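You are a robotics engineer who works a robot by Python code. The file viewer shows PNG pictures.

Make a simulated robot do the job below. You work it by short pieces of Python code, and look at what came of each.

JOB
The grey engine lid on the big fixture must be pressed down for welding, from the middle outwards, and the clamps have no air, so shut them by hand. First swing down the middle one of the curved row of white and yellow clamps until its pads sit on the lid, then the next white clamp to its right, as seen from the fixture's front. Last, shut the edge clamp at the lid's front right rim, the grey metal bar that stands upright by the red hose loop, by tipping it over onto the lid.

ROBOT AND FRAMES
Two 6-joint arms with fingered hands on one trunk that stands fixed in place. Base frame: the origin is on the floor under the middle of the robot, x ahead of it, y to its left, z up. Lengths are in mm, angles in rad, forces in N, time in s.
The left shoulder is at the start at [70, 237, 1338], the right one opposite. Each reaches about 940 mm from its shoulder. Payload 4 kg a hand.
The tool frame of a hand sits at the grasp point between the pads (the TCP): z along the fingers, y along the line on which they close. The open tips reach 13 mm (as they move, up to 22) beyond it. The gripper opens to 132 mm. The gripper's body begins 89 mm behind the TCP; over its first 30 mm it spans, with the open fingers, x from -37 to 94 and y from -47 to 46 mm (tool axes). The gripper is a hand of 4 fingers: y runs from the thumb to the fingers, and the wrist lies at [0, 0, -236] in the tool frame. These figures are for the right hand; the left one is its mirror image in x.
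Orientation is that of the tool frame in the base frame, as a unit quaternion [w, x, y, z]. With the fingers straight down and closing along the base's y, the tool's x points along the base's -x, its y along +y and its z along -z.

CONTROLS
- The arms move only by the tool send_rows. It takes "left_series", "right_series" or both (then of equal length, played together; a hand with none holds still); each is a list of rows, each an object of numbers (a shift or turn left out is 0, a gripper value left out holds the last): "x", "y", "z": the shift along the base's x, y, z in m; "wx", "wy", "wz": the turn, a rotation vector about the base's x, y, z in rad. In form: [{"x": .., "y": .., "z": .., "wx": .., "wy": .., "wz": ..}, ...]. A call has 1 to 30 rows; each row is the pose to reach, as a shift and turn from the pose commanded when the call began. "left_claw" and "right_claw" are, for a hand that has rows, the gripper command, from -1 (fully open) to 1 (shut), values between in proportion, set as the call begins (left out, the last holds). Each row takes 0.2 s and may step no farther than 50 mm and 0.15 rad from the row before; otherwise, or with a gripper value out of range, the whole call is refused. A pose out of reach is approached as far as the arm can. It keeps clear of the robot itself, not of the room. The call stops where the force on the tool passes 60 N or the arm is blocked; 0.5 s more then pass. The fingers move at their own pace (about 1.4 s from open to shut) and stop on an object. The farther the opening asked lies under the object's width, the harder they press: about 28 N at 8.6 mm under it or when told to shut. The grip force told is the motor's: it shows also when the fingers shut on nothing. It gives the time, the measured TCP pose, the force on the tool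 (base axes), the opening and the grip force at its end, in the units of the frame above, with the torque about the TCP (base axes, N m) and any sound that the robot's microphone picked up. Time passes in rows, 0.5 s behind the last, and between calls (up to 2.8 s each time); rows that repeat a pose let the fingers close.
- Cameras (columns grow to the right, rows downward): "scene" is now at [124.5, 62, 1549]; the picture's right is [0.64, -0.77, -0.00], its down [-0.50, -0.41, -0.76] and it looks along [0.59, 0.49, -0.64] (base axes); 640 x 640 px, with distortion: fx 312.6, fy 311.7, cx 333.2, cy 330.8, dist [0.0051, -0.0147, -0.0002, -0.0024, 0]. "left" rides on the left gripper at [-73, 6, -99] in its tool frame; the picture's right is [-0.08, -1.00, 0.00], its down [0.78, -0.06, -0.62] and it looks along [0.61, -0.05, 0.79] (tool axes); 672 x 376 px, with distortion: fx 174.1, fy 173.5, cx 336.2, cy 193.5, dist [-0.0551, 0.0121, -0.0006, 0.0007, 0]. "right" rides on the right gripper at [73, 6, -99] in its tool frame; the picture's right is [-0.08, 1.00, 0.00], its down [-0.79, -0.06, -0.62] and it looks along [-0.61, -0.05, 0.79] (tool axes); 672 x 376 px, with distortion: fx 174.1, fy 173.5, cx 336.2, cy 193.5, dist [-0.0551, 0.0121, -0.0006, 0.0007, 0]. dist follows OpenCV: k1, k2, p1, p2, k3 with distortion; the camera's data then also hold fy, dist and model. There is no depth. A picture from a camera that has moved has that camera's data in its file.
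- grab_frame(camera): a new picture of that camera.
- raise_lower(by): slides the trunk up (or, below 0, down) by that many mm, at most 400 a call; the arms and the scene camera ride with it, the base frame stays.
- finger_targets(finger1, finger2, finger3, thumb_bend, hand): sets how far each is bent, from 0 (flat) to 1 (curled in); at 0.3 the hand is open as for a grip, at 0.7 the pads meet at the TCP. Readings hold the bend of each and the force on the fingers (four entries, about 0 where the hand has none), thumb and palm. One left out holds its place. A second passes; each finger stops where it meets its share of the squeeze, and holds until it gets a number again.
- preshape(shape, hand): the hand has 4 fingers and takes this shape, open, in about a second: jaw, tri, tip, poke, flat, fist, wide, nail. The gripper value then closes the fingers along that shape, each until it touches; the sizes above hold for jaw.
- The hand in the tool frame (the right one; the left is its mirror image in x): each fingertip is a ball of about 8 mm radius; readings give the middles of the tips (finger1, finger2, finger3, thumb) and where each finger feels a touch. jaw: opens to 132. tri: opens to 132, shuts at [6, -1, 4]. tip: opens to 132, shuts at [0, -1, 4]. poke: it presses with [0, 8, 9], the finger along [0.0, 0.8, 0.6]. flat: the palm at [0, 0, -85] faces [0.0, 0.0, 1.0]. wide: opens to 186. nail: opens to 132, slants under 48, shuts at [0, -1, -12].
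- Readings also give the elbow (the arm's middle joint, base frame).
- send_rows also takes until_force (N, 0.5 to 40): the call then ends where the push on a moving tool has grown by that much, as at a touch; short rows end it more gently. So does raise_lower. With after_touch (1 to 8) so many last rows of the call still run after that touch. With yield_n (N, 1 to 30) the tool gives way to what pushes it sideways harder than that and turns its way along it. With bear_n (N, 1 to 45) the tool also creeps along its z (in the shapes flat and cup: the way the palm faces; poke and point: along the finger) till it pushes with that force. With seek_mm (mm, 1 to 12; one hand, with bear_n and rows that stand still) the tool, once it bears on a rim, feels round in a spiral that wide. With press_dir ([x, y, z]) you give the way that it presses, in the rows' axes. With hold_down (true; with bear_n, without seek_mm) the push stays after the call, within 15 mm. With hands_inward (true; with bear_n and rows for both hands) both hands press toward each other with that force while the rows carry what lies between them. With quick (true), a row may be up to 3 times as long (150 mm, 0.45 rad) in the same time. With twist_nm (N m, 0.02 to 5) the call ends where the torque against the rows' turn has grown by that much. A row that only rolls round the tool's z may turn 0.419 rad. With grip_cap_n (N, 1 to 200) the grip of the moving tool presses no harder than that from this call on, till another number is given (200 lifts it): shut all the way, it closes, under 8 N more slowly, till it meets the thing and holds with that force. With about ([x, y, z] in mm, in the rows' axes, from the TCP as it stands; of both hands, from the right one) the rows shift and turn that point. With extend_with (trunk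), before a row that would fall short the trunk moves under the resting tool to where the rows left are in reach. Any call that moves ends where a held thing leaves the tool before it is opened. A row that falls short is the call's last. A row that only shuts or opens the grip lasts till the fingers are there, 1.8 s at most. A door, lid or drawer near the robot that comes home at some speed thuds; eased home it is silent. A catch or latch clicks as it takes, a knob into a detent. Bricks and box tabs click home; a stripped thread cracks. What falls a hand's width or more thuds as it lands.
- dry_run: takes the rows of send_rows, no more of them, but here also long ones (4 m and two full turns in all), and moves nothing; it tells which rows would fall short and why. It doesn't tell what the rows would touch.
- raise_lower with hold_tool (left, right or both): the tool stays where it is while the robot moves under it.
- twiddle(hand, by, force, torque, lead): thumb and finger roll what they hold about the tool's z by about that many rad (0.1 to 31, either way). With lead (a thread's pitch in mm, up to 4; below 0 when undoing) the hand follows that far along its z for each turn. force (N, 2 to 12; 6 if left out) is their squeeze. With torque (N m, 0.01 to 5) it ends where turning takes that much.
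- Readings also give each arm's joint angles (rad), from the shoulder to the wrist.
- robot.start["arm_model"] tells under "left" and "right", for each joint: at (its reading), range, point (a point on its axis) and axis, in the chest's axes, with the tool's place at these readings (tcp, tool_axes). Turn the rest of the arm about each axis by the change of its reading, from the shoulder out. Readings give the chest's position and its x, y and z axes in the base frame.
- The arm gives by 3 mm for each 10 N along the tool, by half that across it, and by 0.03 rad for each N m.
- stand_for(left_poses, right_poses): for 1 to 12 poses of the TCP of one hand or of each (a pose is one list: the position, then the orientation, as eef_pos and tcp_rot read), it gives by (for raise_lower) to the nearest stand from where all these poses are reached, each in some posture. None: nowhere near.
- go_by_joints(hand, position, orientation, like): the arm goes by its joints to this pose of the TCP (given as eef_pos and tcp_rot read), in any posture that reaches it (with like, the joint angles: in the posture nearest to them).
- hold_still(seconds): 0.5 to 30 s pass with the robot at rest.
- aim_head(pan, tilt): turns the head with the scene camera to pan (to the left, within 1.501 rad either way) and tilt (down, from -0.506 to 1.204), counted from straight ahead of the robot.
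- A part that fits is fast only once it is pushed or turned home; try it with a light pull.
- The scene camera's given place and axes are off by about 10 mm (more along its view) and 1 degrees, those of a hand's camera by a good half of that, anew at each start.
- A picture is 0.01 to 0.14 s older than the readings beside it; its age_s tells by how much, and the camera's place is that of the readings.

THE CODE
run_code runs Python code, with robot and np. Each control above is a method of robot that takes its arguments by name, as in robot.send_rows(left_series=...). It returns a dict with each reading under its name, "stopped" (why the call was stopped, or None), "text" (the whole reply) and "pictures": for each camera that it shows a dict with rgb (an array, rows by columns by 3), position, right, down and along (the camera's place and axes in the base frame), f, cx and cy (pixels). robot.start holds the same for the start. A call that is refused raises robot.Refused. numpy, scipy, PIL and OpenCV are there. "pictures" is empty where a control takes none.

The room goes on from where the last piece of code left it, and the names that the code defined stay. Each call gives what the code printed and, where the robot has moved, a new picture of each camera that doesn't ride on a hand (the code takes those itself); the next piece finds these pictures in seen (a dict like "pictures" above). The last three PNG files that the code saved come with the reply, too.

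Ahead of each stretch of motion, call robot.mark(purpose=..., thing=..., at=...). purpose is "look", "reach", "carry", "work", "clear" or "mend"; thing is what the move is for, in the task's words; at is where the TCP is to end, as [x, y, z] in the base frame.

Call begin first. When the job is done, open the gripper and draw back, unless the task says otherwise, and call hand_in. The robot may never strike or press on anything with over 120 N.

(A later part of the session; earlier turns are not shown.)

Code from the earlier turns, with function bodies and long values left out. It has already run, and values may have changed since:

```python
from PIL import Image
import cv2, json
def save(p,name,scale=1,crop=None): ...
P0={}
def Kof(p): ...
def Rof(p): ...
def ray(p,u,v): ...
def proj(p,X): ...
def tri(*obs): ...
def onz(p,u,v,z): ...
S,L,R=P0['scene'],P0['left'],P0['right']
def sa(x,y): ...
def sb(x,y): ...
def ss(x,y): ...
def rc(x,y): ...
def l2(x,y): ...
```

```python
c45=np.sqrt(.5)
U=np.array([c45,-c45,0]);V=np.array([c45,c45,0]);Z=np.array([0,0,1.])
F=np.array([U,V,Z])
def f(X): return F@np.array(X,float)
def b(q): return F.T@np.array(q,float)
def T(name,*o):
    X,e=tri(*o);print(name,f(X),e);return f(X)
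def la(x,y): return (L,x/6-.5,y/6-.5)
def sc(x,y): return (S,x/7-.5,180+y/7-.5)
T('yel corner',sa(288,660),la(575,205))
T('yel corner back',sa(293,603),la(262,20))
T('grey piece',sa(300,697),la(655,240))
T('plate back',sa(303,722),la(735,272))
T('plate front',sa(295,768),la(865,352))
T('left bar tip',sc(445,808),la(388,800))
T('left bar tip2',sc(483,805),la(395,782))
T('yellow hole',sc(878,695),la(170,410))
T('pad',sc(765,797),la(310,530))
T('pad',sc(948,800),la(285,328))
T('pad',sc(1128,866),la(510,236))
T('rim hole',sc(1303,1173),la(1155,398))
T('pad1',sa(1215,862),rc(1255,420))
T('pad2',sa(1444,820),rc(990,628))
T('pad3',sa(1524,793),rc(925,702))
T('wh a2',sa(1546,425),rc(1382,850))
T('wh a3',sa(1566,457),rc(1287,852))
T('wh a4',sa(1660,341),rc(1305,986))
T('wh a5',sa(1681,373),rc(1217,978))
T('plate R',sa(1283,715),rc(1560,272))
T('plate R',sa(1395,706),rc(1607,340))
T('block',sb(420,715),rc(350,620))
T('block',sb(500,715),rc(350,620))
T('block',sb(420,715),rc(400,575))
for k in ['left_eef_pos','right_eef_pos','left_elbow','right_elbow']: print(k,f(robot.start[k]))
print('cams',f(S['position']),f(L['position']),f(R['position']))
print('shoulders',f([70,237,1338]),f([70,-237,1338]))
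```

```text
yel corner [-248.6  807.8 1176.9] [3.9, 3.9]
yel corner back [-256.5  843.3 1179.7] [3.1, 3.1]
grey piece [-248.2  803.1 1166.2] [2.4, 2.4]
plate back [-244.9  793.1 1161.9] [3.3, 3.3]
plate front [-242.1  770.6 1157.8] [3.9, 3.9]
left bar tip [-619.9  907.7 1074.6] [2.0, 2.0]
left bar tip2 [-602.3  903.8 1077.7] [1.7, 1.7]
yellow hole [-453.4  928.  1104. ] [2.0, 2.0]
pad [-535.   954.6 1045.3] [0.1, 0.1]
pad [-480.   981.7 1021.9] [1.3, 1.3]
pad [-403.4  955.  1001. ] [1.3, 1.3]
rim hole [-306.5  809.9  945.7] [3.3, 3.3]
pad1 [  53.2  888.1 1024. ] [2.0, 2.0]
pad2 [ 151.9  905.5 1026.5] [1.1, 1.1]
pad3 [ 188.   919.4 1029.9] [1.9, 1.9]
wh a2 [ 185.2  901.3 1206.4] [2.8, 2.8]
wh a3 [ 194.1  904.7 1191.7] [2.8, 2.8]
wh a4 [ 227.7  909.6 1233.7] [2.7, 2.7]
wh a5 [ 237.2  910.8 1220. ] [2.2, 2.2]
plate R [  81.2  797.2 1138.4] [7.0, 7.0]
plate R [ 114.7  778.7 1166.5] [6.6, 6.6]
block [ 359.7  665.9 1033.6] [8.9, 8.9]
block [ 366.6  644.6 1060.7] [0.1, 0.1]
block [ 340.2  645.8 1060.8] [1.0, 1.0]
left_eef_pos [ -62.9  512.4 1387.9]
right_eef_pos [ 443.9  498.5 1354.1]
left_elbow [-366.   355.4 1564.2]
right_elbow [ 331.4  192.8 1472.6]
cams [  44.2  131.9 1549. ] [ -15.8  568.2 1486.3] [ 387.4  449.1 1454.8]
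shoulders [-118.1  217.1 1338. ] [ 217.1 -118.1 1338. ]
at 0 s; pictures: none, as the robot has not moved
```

```python
from scipy.spatial.transform import Rotation as Rot, Slerp
from scipy.optimize import least_squares
AM=robot.start['arm_model']
chest=np.array(robot.start['chest position'])
def fk(q,side='left',ch=None):
    m=AM[side];Rr=np.eye(3);t=np.zeros(3);pts=[]
    ch=chest if ch is None else ch
    for i in range(7):
        a=np.array(m['axis'][i]);p=np.array(m['point'][i])
        pts.append(Rr@p+t+ch)
        if np.linalg.norm(a)<.5: continue
        Ri=Rot.from_rotvec(a/np.linalg.norm(a)*(q[i]-m['at'][i])).as_matrix()
        t=t+Rr@(p-Ri@p);Rr=Rr@Ri
    return Rr@np.array(m['tcp'])+t+ch,Rr@np.array(m['tool_axes']).T,pts
idx=[0,1,3,4,5,6]
def ik(P,Rm,q0,side='left',ch=None):
    rg=np.array(AM[side]['range'])[idx]
    def full(x):
        q=np.zeros(7);q[idx]=x;return q
    def res(x):
        p,r,_=fk(full(x),side,ch);return np.r_[p-P,300*Rot.from_matrix(r@Rm.T).as_rotvec()]
    s=least_squares(res,np.clip(np.array(q0)[idx],rg[:,0]+1e-4,rg[:,1]-1e-4),bounds=(rg[:,0],rg[:,1]))
    return full(s.x),np.linalg.norm(s.fun)
def ori(yaw,pitch,roll=0):
    # yaw: base heading of fingers (deg); pitch: down (deg); roll about the tool z
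    R0=np.array([[0,0,1],[0,1,0],[-1,0,0.]]) # z->+x, y->+y, x->-z
    return (Rot.from_euler('z',yaw,degrees=True)*Rot.from_euler('y',pitch,degrees=True)).as_matrix()@R0@Rot.from_euler('z',roll,degrees=True).as_matrix()
def quatR(q): return Rot.from_quat([q[1],q[2],q[3],q[0]]).as_matrix()
print(ori(0,90),quatR(robot.start['left_tcp_rot']))
q0=np.array(robot.start['left_joint angles'])
def test(seq,q=None,ch=None,n=6):
    q=q0 if q is None else q
    prev=None
    for s in seq:
        ss_=[s] if prev is None else [np.array(prev)+(np.array(s)-np.array(prev))*k/n for k in range(1,n+1)]
        em=0
        for t in ss_:
            q,e=ik(b(t[:3]),ori(*t[3:]),q,ch=ch);em=max(em,e)
        prev=s
        pts=fk(q,ch=ch)[2]
        print(s,'q',np.round(q,2).tolist(),'e %.1f'%em,'elbow',f(pts[3]),'wrist',f(pts[5]))
    return q
test([(-63,512,1388,0,90,0),(-130,680,1310,45,50,0),(-130,820,1190,45,55,0),(-130,870,1080,45,30,0),(-100,760,1200,45,40,0),(100,800,1250,35,50,0),(100,860,1180,35,50,0),(100,880,1100,35,30,0),(200,700,1250,20,30,0),(355,630,1200,10,30,0),(355,830,1080,15,55,0)])
```

```text
[[-1.  0.  0.]
 [ 0.  1.  0.]
 [-0.  0. -1.]] [[-1.  0.  0.]
 [ 0.  1.  0.]
 [ 0.  0. -1.]]
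(-63, 512, 1388, 0, 90, 0) q [0.45, 2.3, 0.0, 2.06, -0.74, 1.68, -1.21] e 0.0 elbow [-361.   353.1 1564.1] wrist [ -63.1  512.  1624.3]
(-130, 680, 1310, 45, 50, 0) q [0.6, 1.57, 0.0, 2.16, -1.93, 2.0, -0.39] e 63.2 elbow [-352.9  489.2 1354.2] wrist [ -60.7  548.5 1523.7]
(-130, 820, 1190, 45, 55, 0) q [0.16, 1.57, 0.0, 1.73, -2.04, 1.44, -0.61] e 65.4 elbow [-349.3  492.8 1341.4] wrist [ -92.8  714.3 1394.5]
(-130, 870, 1080, 45, 30, 0) q [-0.41, 1.57, 0.0, 1.79, -2.86, 0.97, 0.13] e 48.1 elbow [-350.6  491.5 1324.7] wrist [ -98.7  679.9 1188. ]
(-100, 760, 1200, 45, 40, 0) q [0.07, 1.57, 0.0, 2.13, -2.38, 1.56, -0.19] e 63.0 elbow [-349.1  493.  1338.7] wrist [ -24.1  600.9 1359.5]
(100, 800, 1250, 35, 50, 0) q [0.8, 0.62, 0.0, 1.82, -2.86, 1.99, -1.08] e 37.9 elbow [-102.1  528.8 1156.8] wrist [  64.3  651.3 1430.5]
(100, 860, 1180, 35, 50, 0) q [0.72, 0.64, 0.0, 1.63, -2.86, 1.73, -1.11] e 7.9 elbow [-116.6  519.8 1141.3] wrist [  64.4  711.1 1361.1]
(100, 880, 1100, 35, 30, 0) q [0.36, 0.77, 0.0, 1.71, -2.86, 1.18, -0.93] e 41.3 elbow [-209.3  477.6 1105.3] wrist [  23.2  693.4 1236. ]
(200, 700, 1250, 20, 30, 0) q [0.55, 0.53, 0.0, 2.21, -2.86, 1.73, -1.11] e 38.8 elbow [-110.8  479.  1089.4] wrist [  71.6  535.3 1374.3]
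(355, 630, 1200, 10, 30, 0) q [0.54, 0.17, 0.0, 2.04, -2.86, 1.54, -1.41] e 98.8 elbow [ -12.7  408.5 1050.2] wrist [ 149.4  539.9 1322.5]
(355, 830, 1080, 15, 55, 0) q [0.92, 0.24, 0.0, 1.08, -2.86, 1.38, -1.48] e 90.5 elbow [  31.8  487.4 1151.5] wrist [ 225.8  745.  1268.4]
at 0 s; pictures: none, as the robot has not moved
```

```python
print(F@ori(45,90,90),F@ori(45,90,-90))
def ori2(head,pitch,spin=0):
    # head: fixture heading of the fingers (deg, + to the left of V); camera on the right side (+U) for spin 0
    return ori(45+head,pitch,90+spin)
print(F@ori2(0,45))
def test2(seq,q=None,dz=0,n=6,o=ori2,v=True):
    q=q0 if q is None else q
    prev=None;ch=chest+[0,0,dz];E=0
    for s in seq:
        ss_=[s] if prev is None else [np.array(prev)+(np.array(s)-np.array(prev))*k/n for k in range(1,n+1)]
        em=0
        for t in ss_:
            q,e=ik(b(t[:3]),o(*t[3:]),q,ch=ch);em=max(em,e)
        prev=s;E=max(E,em)
        pts=fk(q,ch=ch)[2]
        if v: print(s,'q',np.round(q,2).tolist(),'e %.1f'%em,'elbow',f(pts[3]),'wrist',f(pts[5]))
    return q,E
for dz in [0,-100,-200,120]:
    print('dz',dz)
    test2([(-63,512,1388,0,90,-45),(-80,760,1330,0,75,0),(-130,820,1190,0,70,0),(-130,870,1080,0,50,0),(-100,760,1220,0,60,0),(100,800,1270,0,70,0),(100,860,1180,0,65,0),(100,880,1100,0,45,0),(200,700,1280,0,60,0),(355,630,1200,0,60,0),(355,830,1080,0,75,0)],dz=dz)
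```

```text
[[-1. -0. -0.]
 [-0.  1.  0.]
 [-0.  0. -1.]] [[ 1. -0. -0.]
 [-0. -1.  0.]
 [-0. -0. -1.]]
[[-1.  -0.  -0. ]
 [-0.   0.7  0.7]
 [-0.   0.7 -0.7]]
dz 0
(-63, 512, 1388, 0, 90, -45) q [0.45, 2.3, 0.0, 2.06, -0.74, 1.68, -1.21] e 0.0 elbow [-361.   353.1 1564.1] wrist [ -63.1  512.  1624.3]
(-80, 760, 1330, 0, 75, 0) q [0.03, 2.16, 0.0, 1.61, -1.17, 1.4, -2.31] e 0.0 elbow [-310.5  445.7 1536.9] wrist [ -80.   698.9 1558.3]
(-130, 820, 1190, 0, 70, 0) q [0.21, 1.57, 0.0, 1.61, -1.82, 1.55, -2.34] e 4.5 elbow [-349.5  492.6 1342.9] wrist [-126.3  743.4 1413.4]
(-130, 870, 1080, 0, 50, 0) q [-0.2, 1.57, 0.0, 1.66, -2.22, 1.01, -2.01] e 19.9 elbow [-349.5  492.6 1330.1] wrist [-113.4  731.5 1260.4]
(-100, 760, 1220, 0, 60, 0) q [0.27, 1.57, 0.0, 1.9, -1.94, 1.65, -2.08] e 36.2 elbow [-349.9  492.3 1345. ] wrist [ -66.1  662.4 1435.3]
(100, 800, 1270, 0, 70, 0) q [1.01, 0.57, 0.0, 1.43, -2.86, 2.01, -2.62] e 74.6 elbow [ -61.   546.9 1203.3] wrist [  73.8  742.8 1450.5]
(100, 860, 1180, 0, 65, 0) q [0.9, 0.59, 0.0, 1.41, -2.86, 1.94, -2.62] e 60.6 elbow [ -79.1  537.3 1176.2] wrist [  72.3  757.1 1391.7]
(100, 880, 1100, 0, 45, 0) q [0.54, 0.68, 0.0, 1.6, -2.86, 1.5, -2.49] e 45.7 elbow [-156.1  497.3 1113.5] wrist [  48.2  719.4 1276.6]
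(200, 700, 1280, 0, 60, 0) q [0.82, 0.44, 0.0, 1.86, -2.86, 2.01, -2.45] e 115.9 elbow [ -42.7  507.6 1137.3] wrist [ 109.2  620.  1423.5]
(355, 630, 1200, 0, 60, 0) q [0.85, 0.15, 0.0, 1.67, -2.86, 2.01, -2.37] e 163.0 elbow [  47.2  458.8 1126.6] wrist [ 205.3  615.9 1387.3]
(355, 830, 1080, 0, 75, 0) q [1.15, 0.23, 0.0, 0.74, -2.86, 1.59, -2.55] e 147.0 elbow [  57.4  509.8 1221. ] wrist [ 244.6  786.6 1298.3]
dz -100
(-63, 512, 1388, 0, 90, -45) q [0.38, 2.57, 0.0, 1.78, -0.54, 1.77, -1.45] e 3.4 elbow [-314.7  296.5 1526.9] wrist [ -66.7  513.2 1622.6]
(-80, 760, 1330, 0, 75, 0) q [-0.02, 2.38, 0.0, 1.38, -0.93, 1.48, -2.49] e 0.0 elbow [-266.8  418.2 1495.2] wrist [ -80.1  698.9 1558.3]
(-130, 820, 1190, 0, 70, 0) q [0.06, 1.95, 0.0, 1.52, -1.43, 1.4, -2.39] e 0.0 elbow [-336.9  468.6 1371.9] wrist [-130.   739.2 1412.1]
(-130, 870, 1080, 0, 50, 0) q [0.08, 1.57, 0.0, 1.65, -2.11, 1.26, -2.19] e 22.7 elbow [-349.1  493.  1239. ] wrist [-109.2  736.6 1266.8]
(-100, 760, 1220, 0, 60, 0) q [0.54, 1.57, 0.0, 1.87, -1.88, 1.82, -2.19] e 24.4 elbow [-352.2  489.9 1252.6] wrist [ -98.5  642.9 1425.5]
(100, 800, 1270, 0, 70, 0) q [1.26, 0.56, 0.0, 1.25, -2.86, 2.01, -2.71] e 110.8 elbow [ -42.9  563.7 1173.4] wrist [  51.3  761.1 1437.6]
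(100, 860, 1180, 0, 65, 0) q [1.09, 0.6, 0.0, 1.35, -2.86, 2.01, -2.68] e 98.2 elbow [ -64.4  556.  1126.7] wrist [  55.3  758.7 1376.1]
(100, 880, 1100, 0, 45, 0) q [0.72, 0.69, 0.0, 1.63, -2.86, 1.68, -2.55] e 43.8 elbow [-132.9  524.1 1048.7] wrist [  48.7  714.1 1269.1]
(200, 700, 1280, 0, 60, 0) q [1.04, 0.43, 0.0, 1.73, -2.86, 2.01, -2.52] e 150.7 elbow [ -13.   532.3 1097.1] wrist [ 104.6  636.9 1401.8]
(355, 630, 1200, 0, 60, 0) q [1.05, 0.14, 0.0, 1.55, -2.86, 2.01, -2.39] e 177.6 elbow [  77.1  481.1 1088.1] wrist [ 216.6  628.1 1364.8]
(355, 830, 1080, 0, 75, 0) q [1.26, 0.24, 0.0, 0.79, -2.86, 1.75, -2.52] e 158.6 elbow [  63.6  518.6 1159.4] wrist [ 239.2  781.5 1292.3]
dz -200
(-63, 512, 1388, 0, 90, -45) q [0.37, 2.57, 0.0, 1.52, -0.49, 1.94, -1.56] e 56.8 elbow [-312.9  298.3 1427.6] wrist [-119.  530. 1590.]
(-80, 760, 1330, 0, 75, 0) q [-0.14, 2.55, 0.0, 1.02, -0.74, 1.65, -2.69] e 44.1 elbow [-208.4  409.2 1427. ] wrist [ -80.1  698.9 1558.3]
(-130, 820, 1190, 0, 70, 0) q [-0.02, 2.21, 0.0, 1.33, -1.13, 1.41, -2.55] e 0.0 elbow [-295.9  445.4 1350.3] wrist [-130.1  739.2 1412.1]
(-130, 870, 1080, 0, 50, 0) q [0.35, 1.57, 0.0, 1.65, -2.06, 1.45, -2.33] e 5.7 elbow [-350.4  491.8 1147.1] wrist [-125.3  722.8 1263.9]
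(-100, 760, 1220, 0, 60, 0) q [0.25, 2.18, 0.0, 1.68, -1.34, 1.42, -2.27] e 1.6 elbow [-339.7  410.3 1343.7] wrist [-100.   641.9 1424.7]
(100, 800, 1270, 0, 70, 0) q [-0.22, 2.57, 0.0, 1.3, -0.66, 1.17, -2.51] e 84.6 elbow [-188.   423.2 1423. ] wrist [   2.3  707.  1452.8]
(100, 860, 1180, 0, 65, 0) q [-0.41, 2.57, 0.0, 1.26, -0.74, 0.98, -2.47] e 78.8 elbow [-150.1  461.1 1399.1] wrist [  35.2  748.7 1374.1]
(100, 880, 1100, 0, 45, 0) q [-0.47, 2.57, 0.0, 1.55, -1.45, 0.65, -1.79] e 48.1 elbow [-139.3  472.  1389.8] wrist [  71.1  710.9 1262.2]
(200, 700, 1280, 0, 60, 0) q [0.03, 2.57, 0.0, 1.77, -0.85, 0.85, -2.22] e 156.5 elbow [-241.   370.3 1437.9] wrist [  15.1  597.7 1418.5]
(355, 630, 1200, 0, 60, 0) q [-0.05, 2.57, 0.0, 2.0, -0.87, 0.47, -2.07] e 256.3 elbow [-223.3  387.9 1435.1] wrist [  45.8  568.8 1323.4]
(355, 830, 1080, 0, 75, 0) q [-0.56, 2.57, 0.0, 1.44, -0.28, 0.6, -2.67] e 247.6 elbow [-123.3  487.9 1373.6] wrist [  71.2  741.6 1249.2]
dz 120
(-63, 512, 1388, 0, 90, -45) q [0.58, 1.59, 0.0, 2.28, -1.15, 2.01, -0.78] e 13.0 elbow [-355.8  486.2 1480.7] wrist [ -47.7  513.2 1629. ]
(-80, 760, 1330, 0, 75, 0) q [0.06, 1.82, 0.0, 1.76, -1.53, 1.44, -2.16] e 15.8 elbow [-345.1  481.5 1546.1] wrist [ -80.   698.9 1558.3]
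(-130, 820, 1190, 0, 70, 0) q [-0.12, 1.57, 0.0, 1.61, -1.84, 1.24, -2.26] e 9.8 elbow [-349.2  492.9 1452.8] wrist [-122.5  747.2 1412.2]
(-130, 870, 1080, 0, 50, 0) q [-0.17, 1.21, 0.0, 1.58, -2.52, 0.96, -2.11] e 8.6 elbow [-348.2  462.1 1328.1] wrist [-130.   718.2 1261.1]
(-100, 760, 1220, 0, 60, 0) q [-0.09, 1.57, 0.0, 1.92, -2.08, 1.37, -1.92] e 41.0 elbow [-349.1  493.  1453.8] wrist [ -54.2  665.8 1425.4]
(100, 800, 1270, 0, 70, 0) q [-0.65, 2.57, 0.0, 1.57, -0.94, 0.68, -2.11] e 14.3 elbow [-109.3  501.9 1676.6] wrist [  81.9  718.1 1491.2]
(100, 860, 1180, 0, 65, 0) q [-0.92, 2.57, 0.0, 1.39, -0.99, 0.48, -2.07] e 18.9 elbow [ -72.9  538.4 1612.8] wrist [  76.1  757.7 1395.1]
(100, 880, 1100, 0, 45, 0) q [-1.12, 2.57, 0.0, 1.49, -2.43, 0.44, -0.65] e 34.1 elbow [ -54.8  556.5 1559.3] wrist [  57.9  713.6 1276. ]
(200, 700, 1280, 0, 60, 0) q [-0.46, 2.57, 0.0, 2.01, -1.6, 0.48, -1.39] e 97.6 elbow [-141.   470.3 1711.3] wrist [  77.2  599.7 1480.4]
(355, 630, 1200, 0, 60, 0) q [-0.61, 2.57, 0.0, 2.08, -2.45, 0.25, -0.55] e 229.9 elbow [-115.2  496.  1684.1] wrist [  71.8  575.  1407.7]
(355, 830, 1080, 0, 75, 0) q [-1.02, 2.57, 0.0, 1.43, 0.06, 0.24, -3.0] e 234.3 elbow [ -62.9  548.4 1586.5] wrist [  69.7  740.6 1335.3]
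at 0 s; pictures: none, as the robot has not moved
```

```python
rg=np.array(AM['left']['range'])
def wrapik(P,Rm,q0,ch=None):
    def full(x):
        q=np.zeros(7);q[idx]=x;return q
    def res(x):
        p,r,_=fk(full(x),'left',ch);return np.r_[p-P,300*Rot.from_matrix(r@Rm.T).as_rotvec()]
    s=least_squares(res,np.array(q0)[idx],method='lm')
    return full(s.x),np.linalg.norm(s.fun)
ql=np.array([0.4,0.8,0,1.5,-2.6,1.5,-2.3])
for dz in [0,120]:
  for name,pt,pit in [('m0',(-130,820,1190),60),('m1',(-130,870,1080),40),('r0',(100,850,1200),60),('r1',(100,890,1100),40),('e0',(355,650,1220),45),('e1',(355,830,1080),65)]:
    print(dz,name)
    for hd in [30,15,0,-15,-30,-45,-60]:
        q,e=wrapik(b(pt),ori2(hd,pit),ql,chest+[0,0,dz])
        if e<1: print('   ',hd,np.round(q[idx],2).tolist(),f(fk(q,ch=chest+[0,0,dz])[2][3]))
```

```text
0 m0
    30 [0.45, 1.23, 1.71, -2.41, 1.94, -1.92] [-299.4  513.1 1241.1]
0 m1
    30 [0.21, 1.0, 1.69, -2.97, 1.63, -1.88] [-280.6  481.8 1154.6]
    15 [-0.12, 1.38, 1.78, -2.64, 1.28, -1.72] [-350.3  482.6 1265.2]
0 r0
    30 [1.04, 0.37, 1.26, -3.42, 2.03, -2.3] [   4.6  524.7 1194.7]
    15 [0.97, 0.44, 1.39, -3.25, 2.0, -2.48] [ -22.4  527.  1179.7]
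    0 [0.92, 0.51, 1.46, -3.05, 1.96, -2.65] [ -53.6  531.4 1172.6]
    -15 [0.88, 0.6, 1.5, -2.82, 1.91, -2.81] [ -85.6  536.3 1172.7]
    -30 [0.86, 0.68, 1.49, -2.61, 1.85, -3.01] [-113.1  540.8 1178.6]
    -45 [0.86, 0.74, 1.43, -2.43, 1.81, -3.24] [-130.8  545.  1188.1]
    -60 [0.9, 0.76, 1.33, -2.3, 1.81, -3.51] [-135.2  550.  1200. ]
0 r1
    30 [0.8, 0.3, 1.24, -3.71, 1.62, -2.17] [  -2.5  481.6 1121. ]
    15 [0.68, 0.39, 1.43, -3.48, 1.55, -2.35] [ -48.   478.2 1098.5]
    0 [0.58, 0.51, 1.55, -3.21, 1.45, -2.5] [-101.1  481.4 1092.5]
    -15 [0.5, 0.65, 1.6, -2.9, 1.32, -2.66] [-155.6  487.9 1102.2]
    -30 [0.45, 0.79, 1.58, -2.57, 1.18, -2.88] [-200.1  494.7 1122.3]
    -45 [0.44, 0.87, 1.48, -2.23, 1.09, -3.22] [-222.6  501.7 1142.3]
    -60 [0.51, 0.89, 1.32, -1.94, 1.13, -3.63] [-217.7  512.3 1155.9]
0 e0
    30 [1.09, -0.36, 1.11, -4.22, 1.97, -2.09] [ 191.7  348.5 1207.8]
    15 [0.97, -0.38, 1.35, -4.18, 1.86, -2.38] [ 183.   328.7 1173.2]
    0 [0.88, -0.38, 1.55, -4.05, 1.78, -2.64] [ 171.2  319.7 1147.9]
    -15 [0.82, -0.33, 1.7, -3.85, 1.77, -2.87] [ 154.8  326.8 1128.6]
    -30 [0.79, -0.23, 1.79, -3.57, 1.8, -3.05] [ 131.6  351.5 1114.3]
    -45 [0.79, -0.09, 1.83, -3.24, 1.83, -3.17] [ 100.7  388.2 1107. ]
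    -60 [0.8, 0.05, 1.81, -2.9, 1.83, -3.27] [  66.7  426.5 1108.9]
0 e1
    0 [1.32, 0.04, 0.4, -3.43, 1.39, -2.39] [ 122.4  478.6 1276.6]
    -15 [1.19, 0.08, 0.64, -3.3, 1.45, -2.69] [ 106.3  479.8 1234.2]
    -30 [1.15, 0.12, 0.73, -3.16, 1.45, -2.98] [  91.8  485.5 1219.4]
    -45 [1.15, 0.16, 0.73, -3.02, 1.45, -3.26] [  80.   494.4 1219.4]
    -60 [1.19, 0.19, 0.65, -2.89, 1.44, -3.55] [  72.6  505.1 1233.9]
120 m0
    30 [0.14, 1.22, 1.71, -2.42, 1.67, -1.77] [-321.6  490.  1339.8]
120 m1
    30 [0.14, 0.81, 1.52, -3.17, 1.42, -1.84] [-256.3  447.8 1217.3]
    15 [-0.06, 0.99, 1.62, -2.97, 1.19, -1.87] [-315.5  444.4 1259.3]
    0 [-0.28, 1.22, 1.65, -2.8, 0.87, -1.85] [-358.6  452.5 1329.2]
    -60 [-0.24, 1.28, 1.11, -0.83, 0.72, -4.41] [-356.1  465.2 1350.3]
120 r0
    30 [0.83, 0.38, 1.27, -3.35, 1.86, -2.17] [ -22.3  498.9 1253.5]
    15 [0.75, 0.44, 1.39, -3.19, 1.81, -2.36] [ -53.2  497.6 1240. ]
    0 [0.68, 0.52, 1.47, -3.0, 1.75, -2.55] [ -87.   499.6 1235.2]
    -15 [0.64, 0.61, 1.51, -2.8, 1.68, -2.74] [-120.2  503.6 1238.2]
    -30 [0.61, 0.69, 1.5, -2.59, 1.61, -2.97] [-147.6  508.5 1246.9]
    -45 [0.61, 0.74, 1.44, -2.4, 1.56, -3.23] [-163.9  514.2 1258.2]
    -60 [0.65, 0.77, 1.34, -2.25, 1.57, -3.53] [-166.   521.4 1269.9]
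120 r1
    30 [0.7, 0.27, 1.07, -3.73, 1.42, -1.99] [ -11.4  458.9 1211.7]
    15 [0.56, 0.34, 1.28, -3.54, 1.31, -2.2] [ -58.5  448.2 1186.8]
    0 [0.45, 0.45, 1.4, -3.29, 1.2, -2.41] [-108.6  446.6 1179.2]
    -15 [0.37, 0.57, 1.46, -2.99, 1.06, -2.63] [-156.6  451.8 1186.2]
    -30 [0.33, 0.68, 1.43, -2.65, 0.93, -2.93] [-193.3  461.1 1202.6]
    -45 [0.34, 0.76, 1.34, -2.26, 0.87, -3.35] [-210.1  473.1 1220.6]
    -60 [0.42, 0.78, 1.16, -1.93, 0.96, -3.83] [-202.6  489.5 1236.7]
120 e0
    30 [0.89, -0.36, 1.1, -4.2, 1.82, -1.94] [ 169.6  327.5 1270. ]
    15 [0.76, -0.38, 1.34, -4.17, 1.69, -2.24] [ 154.  301. 1236.]
    0 [0.65, -0.37, 1.54, -4.04, 1.59, -2.52] [ 136.2  286.1 1211. ]
    -15 [0.59, -0.33, 1.69, -3.83, 1.54, -2.78] [ 114.6  287.9 1190.9]
    -30 [0.55, -0.23, 1.78, -3.55, 1.55, -3.0] [  87.4  308.3 1175.1]
    -45 [0.54, -0.09, 1.82, -3.23, 1.58, -3.16] [  54.7  342.7 1166.5]
    -60 [0.55, 0.05, 1.8, -2.91, 1.58, -3.31] [  21.9  381.5 1168.2]
120 e1
    -15 [1.19, 0.07, 0.29, -3.33, 1.1, -2.63] [ 107.6  478.7 1354.2]
    -30 [1.09, 0.11, 0.49, -3.17, 1.16, -2.96] [  88.6  478.8 1319.9]
    -45 [1.09, 0.15, 0.49, -3.01, 1.16, -3.28] [  77.4  487.1 1319.8]
    -60 [1.18, 0.18, 0.3, -2.87, 1.1, -3.63] [  76.   502.4 1352.5]
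at 0 s; pictures: none, as the robot has not moved
```

```python
for nm,pt in [('Lbar l',sa(288,660)),('Lbar r',sa(605,645)),('Rbar l',sa(845,640)),('Rbar r',sa(1135,620))]:
    print(nm,f(onz(*pt,1178)))
qB=np.array([0.5,0.8,0,1.6,0.4,-1.6,0.8])
for dz in [0,100]:
    print('dz',dz)
    test2([(-40,730,1290,15,45,0),(-40,820,1190,15,50,0),(-40,870,1080,15,35,0),(-30,760,1170,15,35,0),(0,750,1280,10,45,0),(100,850,1220,5,50,0),(100,880,1100,5,35,0),(150,760,1200,0,35,0),(250,620,1260,0,25,0),(355,630,1200,0,25,0),(355,800,1090,0,55,0)],q=qB,dz=dz)
for dz in [0,100]:
    ch=chest+[0,0,dz]
    qt,e=ik(b((-40,730,1290)),ori2(15,45),qB,ch=ch)
    print(dz,qt,e)
    for s in np.linspace(0,1,11):
        p,r,pts=fk(q0+(qt-q0)*s,ch=ch);print('  ',f(p),f(pts[5]),f(pts[3]))
```

```text
Lbar l [-252.7  809.6 1178. ]
Lbar r [-149.1  810.5 1178. ]
Rbar l [ -68.7  806.8 1178. ]
Rbar r [  29.6  812.  1178. ]
dz 0
(-40, 730, 1290, 15, 45, 0) q [0.48, 1.33, 0.0, 2.2, 0.78, -2.01, 1.3] e 23.9 elbow [-315.6  511.5 1274.3] wrist [ -24.8  563.1 1448.5]
(-40, 820, 1190, 15, 50, 0) q [0.52, 0.95, 0.0, 1.85, 0.38, -1.93, 0.96] e 20.2 elbow [-230.9  516.3 1170.9] wrist [  -0.7  673.3 1371. ]
(-40, 870, 1080, 15, 35, 0) q [0.27, 0.81, 0.0, 1.75, -0.01, -1.5, 1.04] e 0.0 elbow [-234.4  468.5 1106.5] wrist [  10.1  683.  1215.5]
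(-30, 760, 1170, 15, 35, 0) q [0.24, 0.93, 0.0, 2.17, 0.11, -1.9, 1.12] e 0.0 elbow [-263.4  479.  1136.9] wrist [  20.   573.  1305.5]
(0, 750, 1280, 10, 45, 0) q [0.55, 1.09, 0.0, 2.13, 0.57, -2.01, 1.07] e 32.6 elbow [-262.4  522.3 1211.6] wrist [  -7.2  583.  1432.5]
(100, 850, 1220, 5, 50, 0) q [0.87, 0.47, 0.0, 1.58, -0.07, -1.91, 0.55] e 33.4 elbow [ -46.7  520.3 1155.6] wrist [ 113.2  698.7 1401. ]
(100, 880, 1100, 5, 35, 0) q [0.54, 0.45, 0.0, 1.59, -0.24, -1.44, 0.72] e 0.0 elbow [ -90.6  465.  1076.7] wrist [ 116.8  687.2 1235.6]
(150, 760, 1200, 0, 35, 0) q [0.6, 0.23, 0.0, 1.97, -0.4, -1.79, 0.47] e 0.0 elbow [ -16.4  433.2 1066.8] wrist [ 150.   566.4 1335.6]
(250, 620, 1260, 0, 25, 0) q [0.62, -0.4, 0.0, 2.05, -1.02, -1.55, 0.2] e 36.3 elbow [ 135.2  272.5 1086.6] wrist [ 231.4  441.  1369.4]
(355, 630, 1200, 0, 25, 0) q [0.68, -0.4, 0.0, 1.65, -1.05, -1.4, 0.52] e 54.3 elbow [ 144.8  282.1 1099. ] wrist [ 336.9  471.6 1310.7]
(355, 800, 1090, 0, 55, 0) q [1.03, -0.03, 0.0, 0.94, -0.44, -1.52, 0.73] e 19.2 elbow [ 118.9  438.5 1179.5] wrist [ 355.   664.5 1283.6]
dz 100
(-40, 730, 1290, 15, 45, 0) q [0.3, 1.12, 0.0, 2.21, 0.5, -2.01, 1.28] e 0.3 elbow [-292.7  499.4 1297.3] wrist [   2.8  568.6 1457. ]
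(-40, 820, 1190, 15, 50, 0) q [0.29, 0.93, 0.0, 1.84, 0.34, -1.73, 1.07] e 0.0 elbow [-256.   485.3 1239.9] wrist [  -0.7  673.3 1371. ]
(-40, 870, 1080, 15, 35, 0) q [0.18, 0.69, 0.0, 1.61, -0.15, -1.3, 1.1] e 0.0 elbow [-221.8  434.6 1169.1] wrist [  10.   683.  1215.5]
(-30, 760, 1170, 15, 35, 0) q [0.05, 0.81, 0.0, 2.1, -0.06, -1.71, 1.18] e 0.0 elbow [-270.1  431.1 1190.3] wrist [  20.   573.  1305.6]
(0, 750, 1280, 10, 45, 0) q [0.4, 0.87, 0.0, 2.12, 0.27, -2.01, 1.0] e 0.9 elbow [-226.9  495.5 1235.8] wrist [  28.1  585.5 1446.7]
(100, 850, 1220, 5, 50, 0) q [0.67, 0.48, 0.0, 1.59, -0.04, -1.74, 0.65] e 0.0 elbow [ -78.3  491.2 1206.3] wrist [ 113.2  698.7 1401. ]
(100, 880, 1100, 5, 35, 0) q [0.43, 0.4, 0.0, 1.47, -0.31, -1.23, 0.83] e 0.0 elbow [ -98.9  434.6 1150.1] wrist [ 116.8  687.2 1235.5]
(150, 760, 1200, 0, 35, 0) q [0.4, 0.22, 0.0, 1.93, -0.42, -1.58, 0.61] e 0.0 elbow [ -55.2  388.5 1126.1] wrist [ 150.   566.4 1335.6]
(250, 620, 1260, 0, 25, 0) q [0.37, -0.4, 0.0, 2.04, -1.0, -1.33, 0.37] e 34.3 elbow [  86.2  223.5 1140.1] wrist [ 232.   438.9 1363.7]
(355, 630, 1200, 0, 25, 0) q [0.49, -0.4, 0.0, 1.58, -1.11, -1.21, 0.7] e 46.0 elbow [ 111.2  248.5 1160.6] wrist [ 339.8  462.3 1300.9]
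(355, 800, 1090, 0, 55, 0) q [0.95, -0.03, 0.0, 0.81, -0.46, -1.33, 0.82] e 10.6 elbow [ 108.1  428.5 1252.2] wrist [ 355.   664.5 1283.6]
0 [ 0.5  1.3  0.   2.2  0.8 -2.   1.3] 23.90676104392557
   [ -63.5  512.5 1386.8] [ -63.5  512.  1623.1] [-362.   354.5 1562.2]
   [  36.8  508.6 1393.3] [ -66.2  523.6 1605.5] [-369.2  377.7 1537.7]
   [ 116.8  508.5 1441.2] [ -67.2  533.8 1587.3] [-373.7  399.7 1511.6]
   [ 162.1  527.5 1510.9] [ -66.5  542.6 1568.9] [-375.6  420.3 1484.1]
   [ 169.5  572.5 1575.9] [ -64.3  550.  1550.5] [-374.7  439.3 1455.4]
   [ 146.2  638.4 1611.2] [ -60.6  555.9 1532.2] [-371.3  456.6 1425.8]
   [ 104.8  710.  1601.8] [ -55.6  560.3 1514.2] [-365.1  471.9 1395.6]
   [  58.3  767.4 1547. ] [ -49.4  563.2 1496.7] [-356.4  485.2 1365.1]
   [  15.4  793.  1460.5] [ -42.1  564.6 1479.8] [-345.2  496.3 1334.5]
   [ -21.8  778.8 1364.6] [ -33.9  564.6 1463.7] [-331.6  505.  1304.1]
   [ -56.2  729.1 1283.3] [ -24.8  563.1 1448.5] [-315.6  511.5 1274.3]
100 [ 0.3  1.1  0.   2.2  0.5 -2.   1.3] 0.3398030809535907
   [ -63.5  512.5 1486.8] [ -63.5  512.  1723.1] [-362.   354.5 1662.2]
   [  37.3  514.1 1483.9] [ -63.3  529.7 1697.2] [-367.7  385.1 1633.5]
   [ 119.6  517.7 1520.4] [ -61.2  544.9 1670.1] [-370.4  413.  1601.8]
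   [ 169.3  539.4 1578.6] [ -57.5  557.4 1642.3] [-370.1  437.8 1567.5]
   [ 182.6  586.5 1632.9] [ -52.2  567.2 1614.2] [-366.9  459.1 1531.1]
   [ 164.5  654.3 1658.9] [ -45.5  574.1 1586.1] [-360.9  476.6 1493. ]
   [ 126.2  727.  1641.2] [ -37.6  578.3 1558.3] [-352.1  489.9 1453.9]
   [  79.8  784.2 1578.5] [ -28.6  579.7 1531.2] [-340.7  499.  1414.1]
   [  34.7  807.6 1483.6] [ -18.8  578.4 1505.1] [-326.9  503.6 1374.4]
   [  -5.2  788.2 1379.2] [  -8.3  574.7 1480.3] [-310.9  503.7 1335.3]
   [ -40.2  730.  1289.9] [   2.8  568.6 1457. ] [-292.7  499.4 1297.3]
at 0 s; pictures: none, as the robot has not moved
```

```python
robot.mark(purpose='reach',thing='middle clamp of the curved row',at=[318,407,1498])
r=robot.raise_lower(by=110)
print(r['text'])
P1={c:robot.grab_frame(camera=c)['pictures'][c] for c in ['scene','left','right']}
S1,L1,R1=P1['scene'],P1['left'],P1['right']
print(S1['position'],S1['along']*1000)
save(S1,'a.png',7,(140,210,390,360))
save(R1,'b.png',6,(400,0,672,250))
save(L1,'c.png',6,(0,0,260,220))
```

```text
t: 1.8
left_eef_pos: [317.4, 407.1, 1496.6]
left_tcp_rot: [-0.001, 0.0, 1.0, 0.0]
left_force: [0.7, 0.9, -0.2]
left_ft_torque: [-0.04, 0.01, 0.0]
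left_grip_width: 131.9
left_grasp_force: 0.0
left_shape: jaw
left_bend: [0.3, 0.3, 0.3, 0.3]
left_finger forces: [0.0, 0.1, 0.1, 0.1, 0.0, 0.1]
left_fingertips: [[-23.2, 74.3, 4.6], [-0.4, 74.2, 5.6], [22.7, 74.0, 5.0], [0.6, -76.4, 3.8]]
left_joint angles: [0.456, 2.288, 0.0, 2.059, -0.75, 1.682, -1.206]
left_elbow: [-6.6, 507.9, 1670.8]
right_eef_pos: [666.0, 38.8, 1463.2]
right_tcp_rot: [-0.001, 0.0, 1.0, 0.0]
right_force: [-0.5, 0.5, 0.2]
right_ft_torque: [-0.02, 0.0, 0.04]
right_grip_width: 131.6
right_grasp_force: 0.0
right_shape: jaw
right_bend: [0.3, 0.3, 0.3, 0.3]
right_finger forces: [0.1, 0.0, 0.0, 0.1, 0.0, 0.1]
right_fingertips: [[22.8, 74.1, 5.0], [0.2, 73.9, 5.8], [-22.5, 74.5, 5.1], [-0.5, -74.9, 4.2]]
right_joint angles: [1.901, -0.403, 0.0, 0.138, 0.141, -2.009, -1.127]
right_elbow: [373.8, -94.3, 1583.7]
trunk travel left (down, up): [-930.0, 10.0]
chest position: [0.2, 0.9, 1447.6]
chest axes: [[1.0, 0.0003, -0.0006], [-0.0003, 1.0, -0.0006], [0.0006, 0.0006, 1.0]]
head pan, tilt: [0.695, 0.7]
[ 125.1   62.7 1659. ] [ 587.1  489.1 -645. ]
at 2 s; pictures: scene, a.png, b.png, c.png
```

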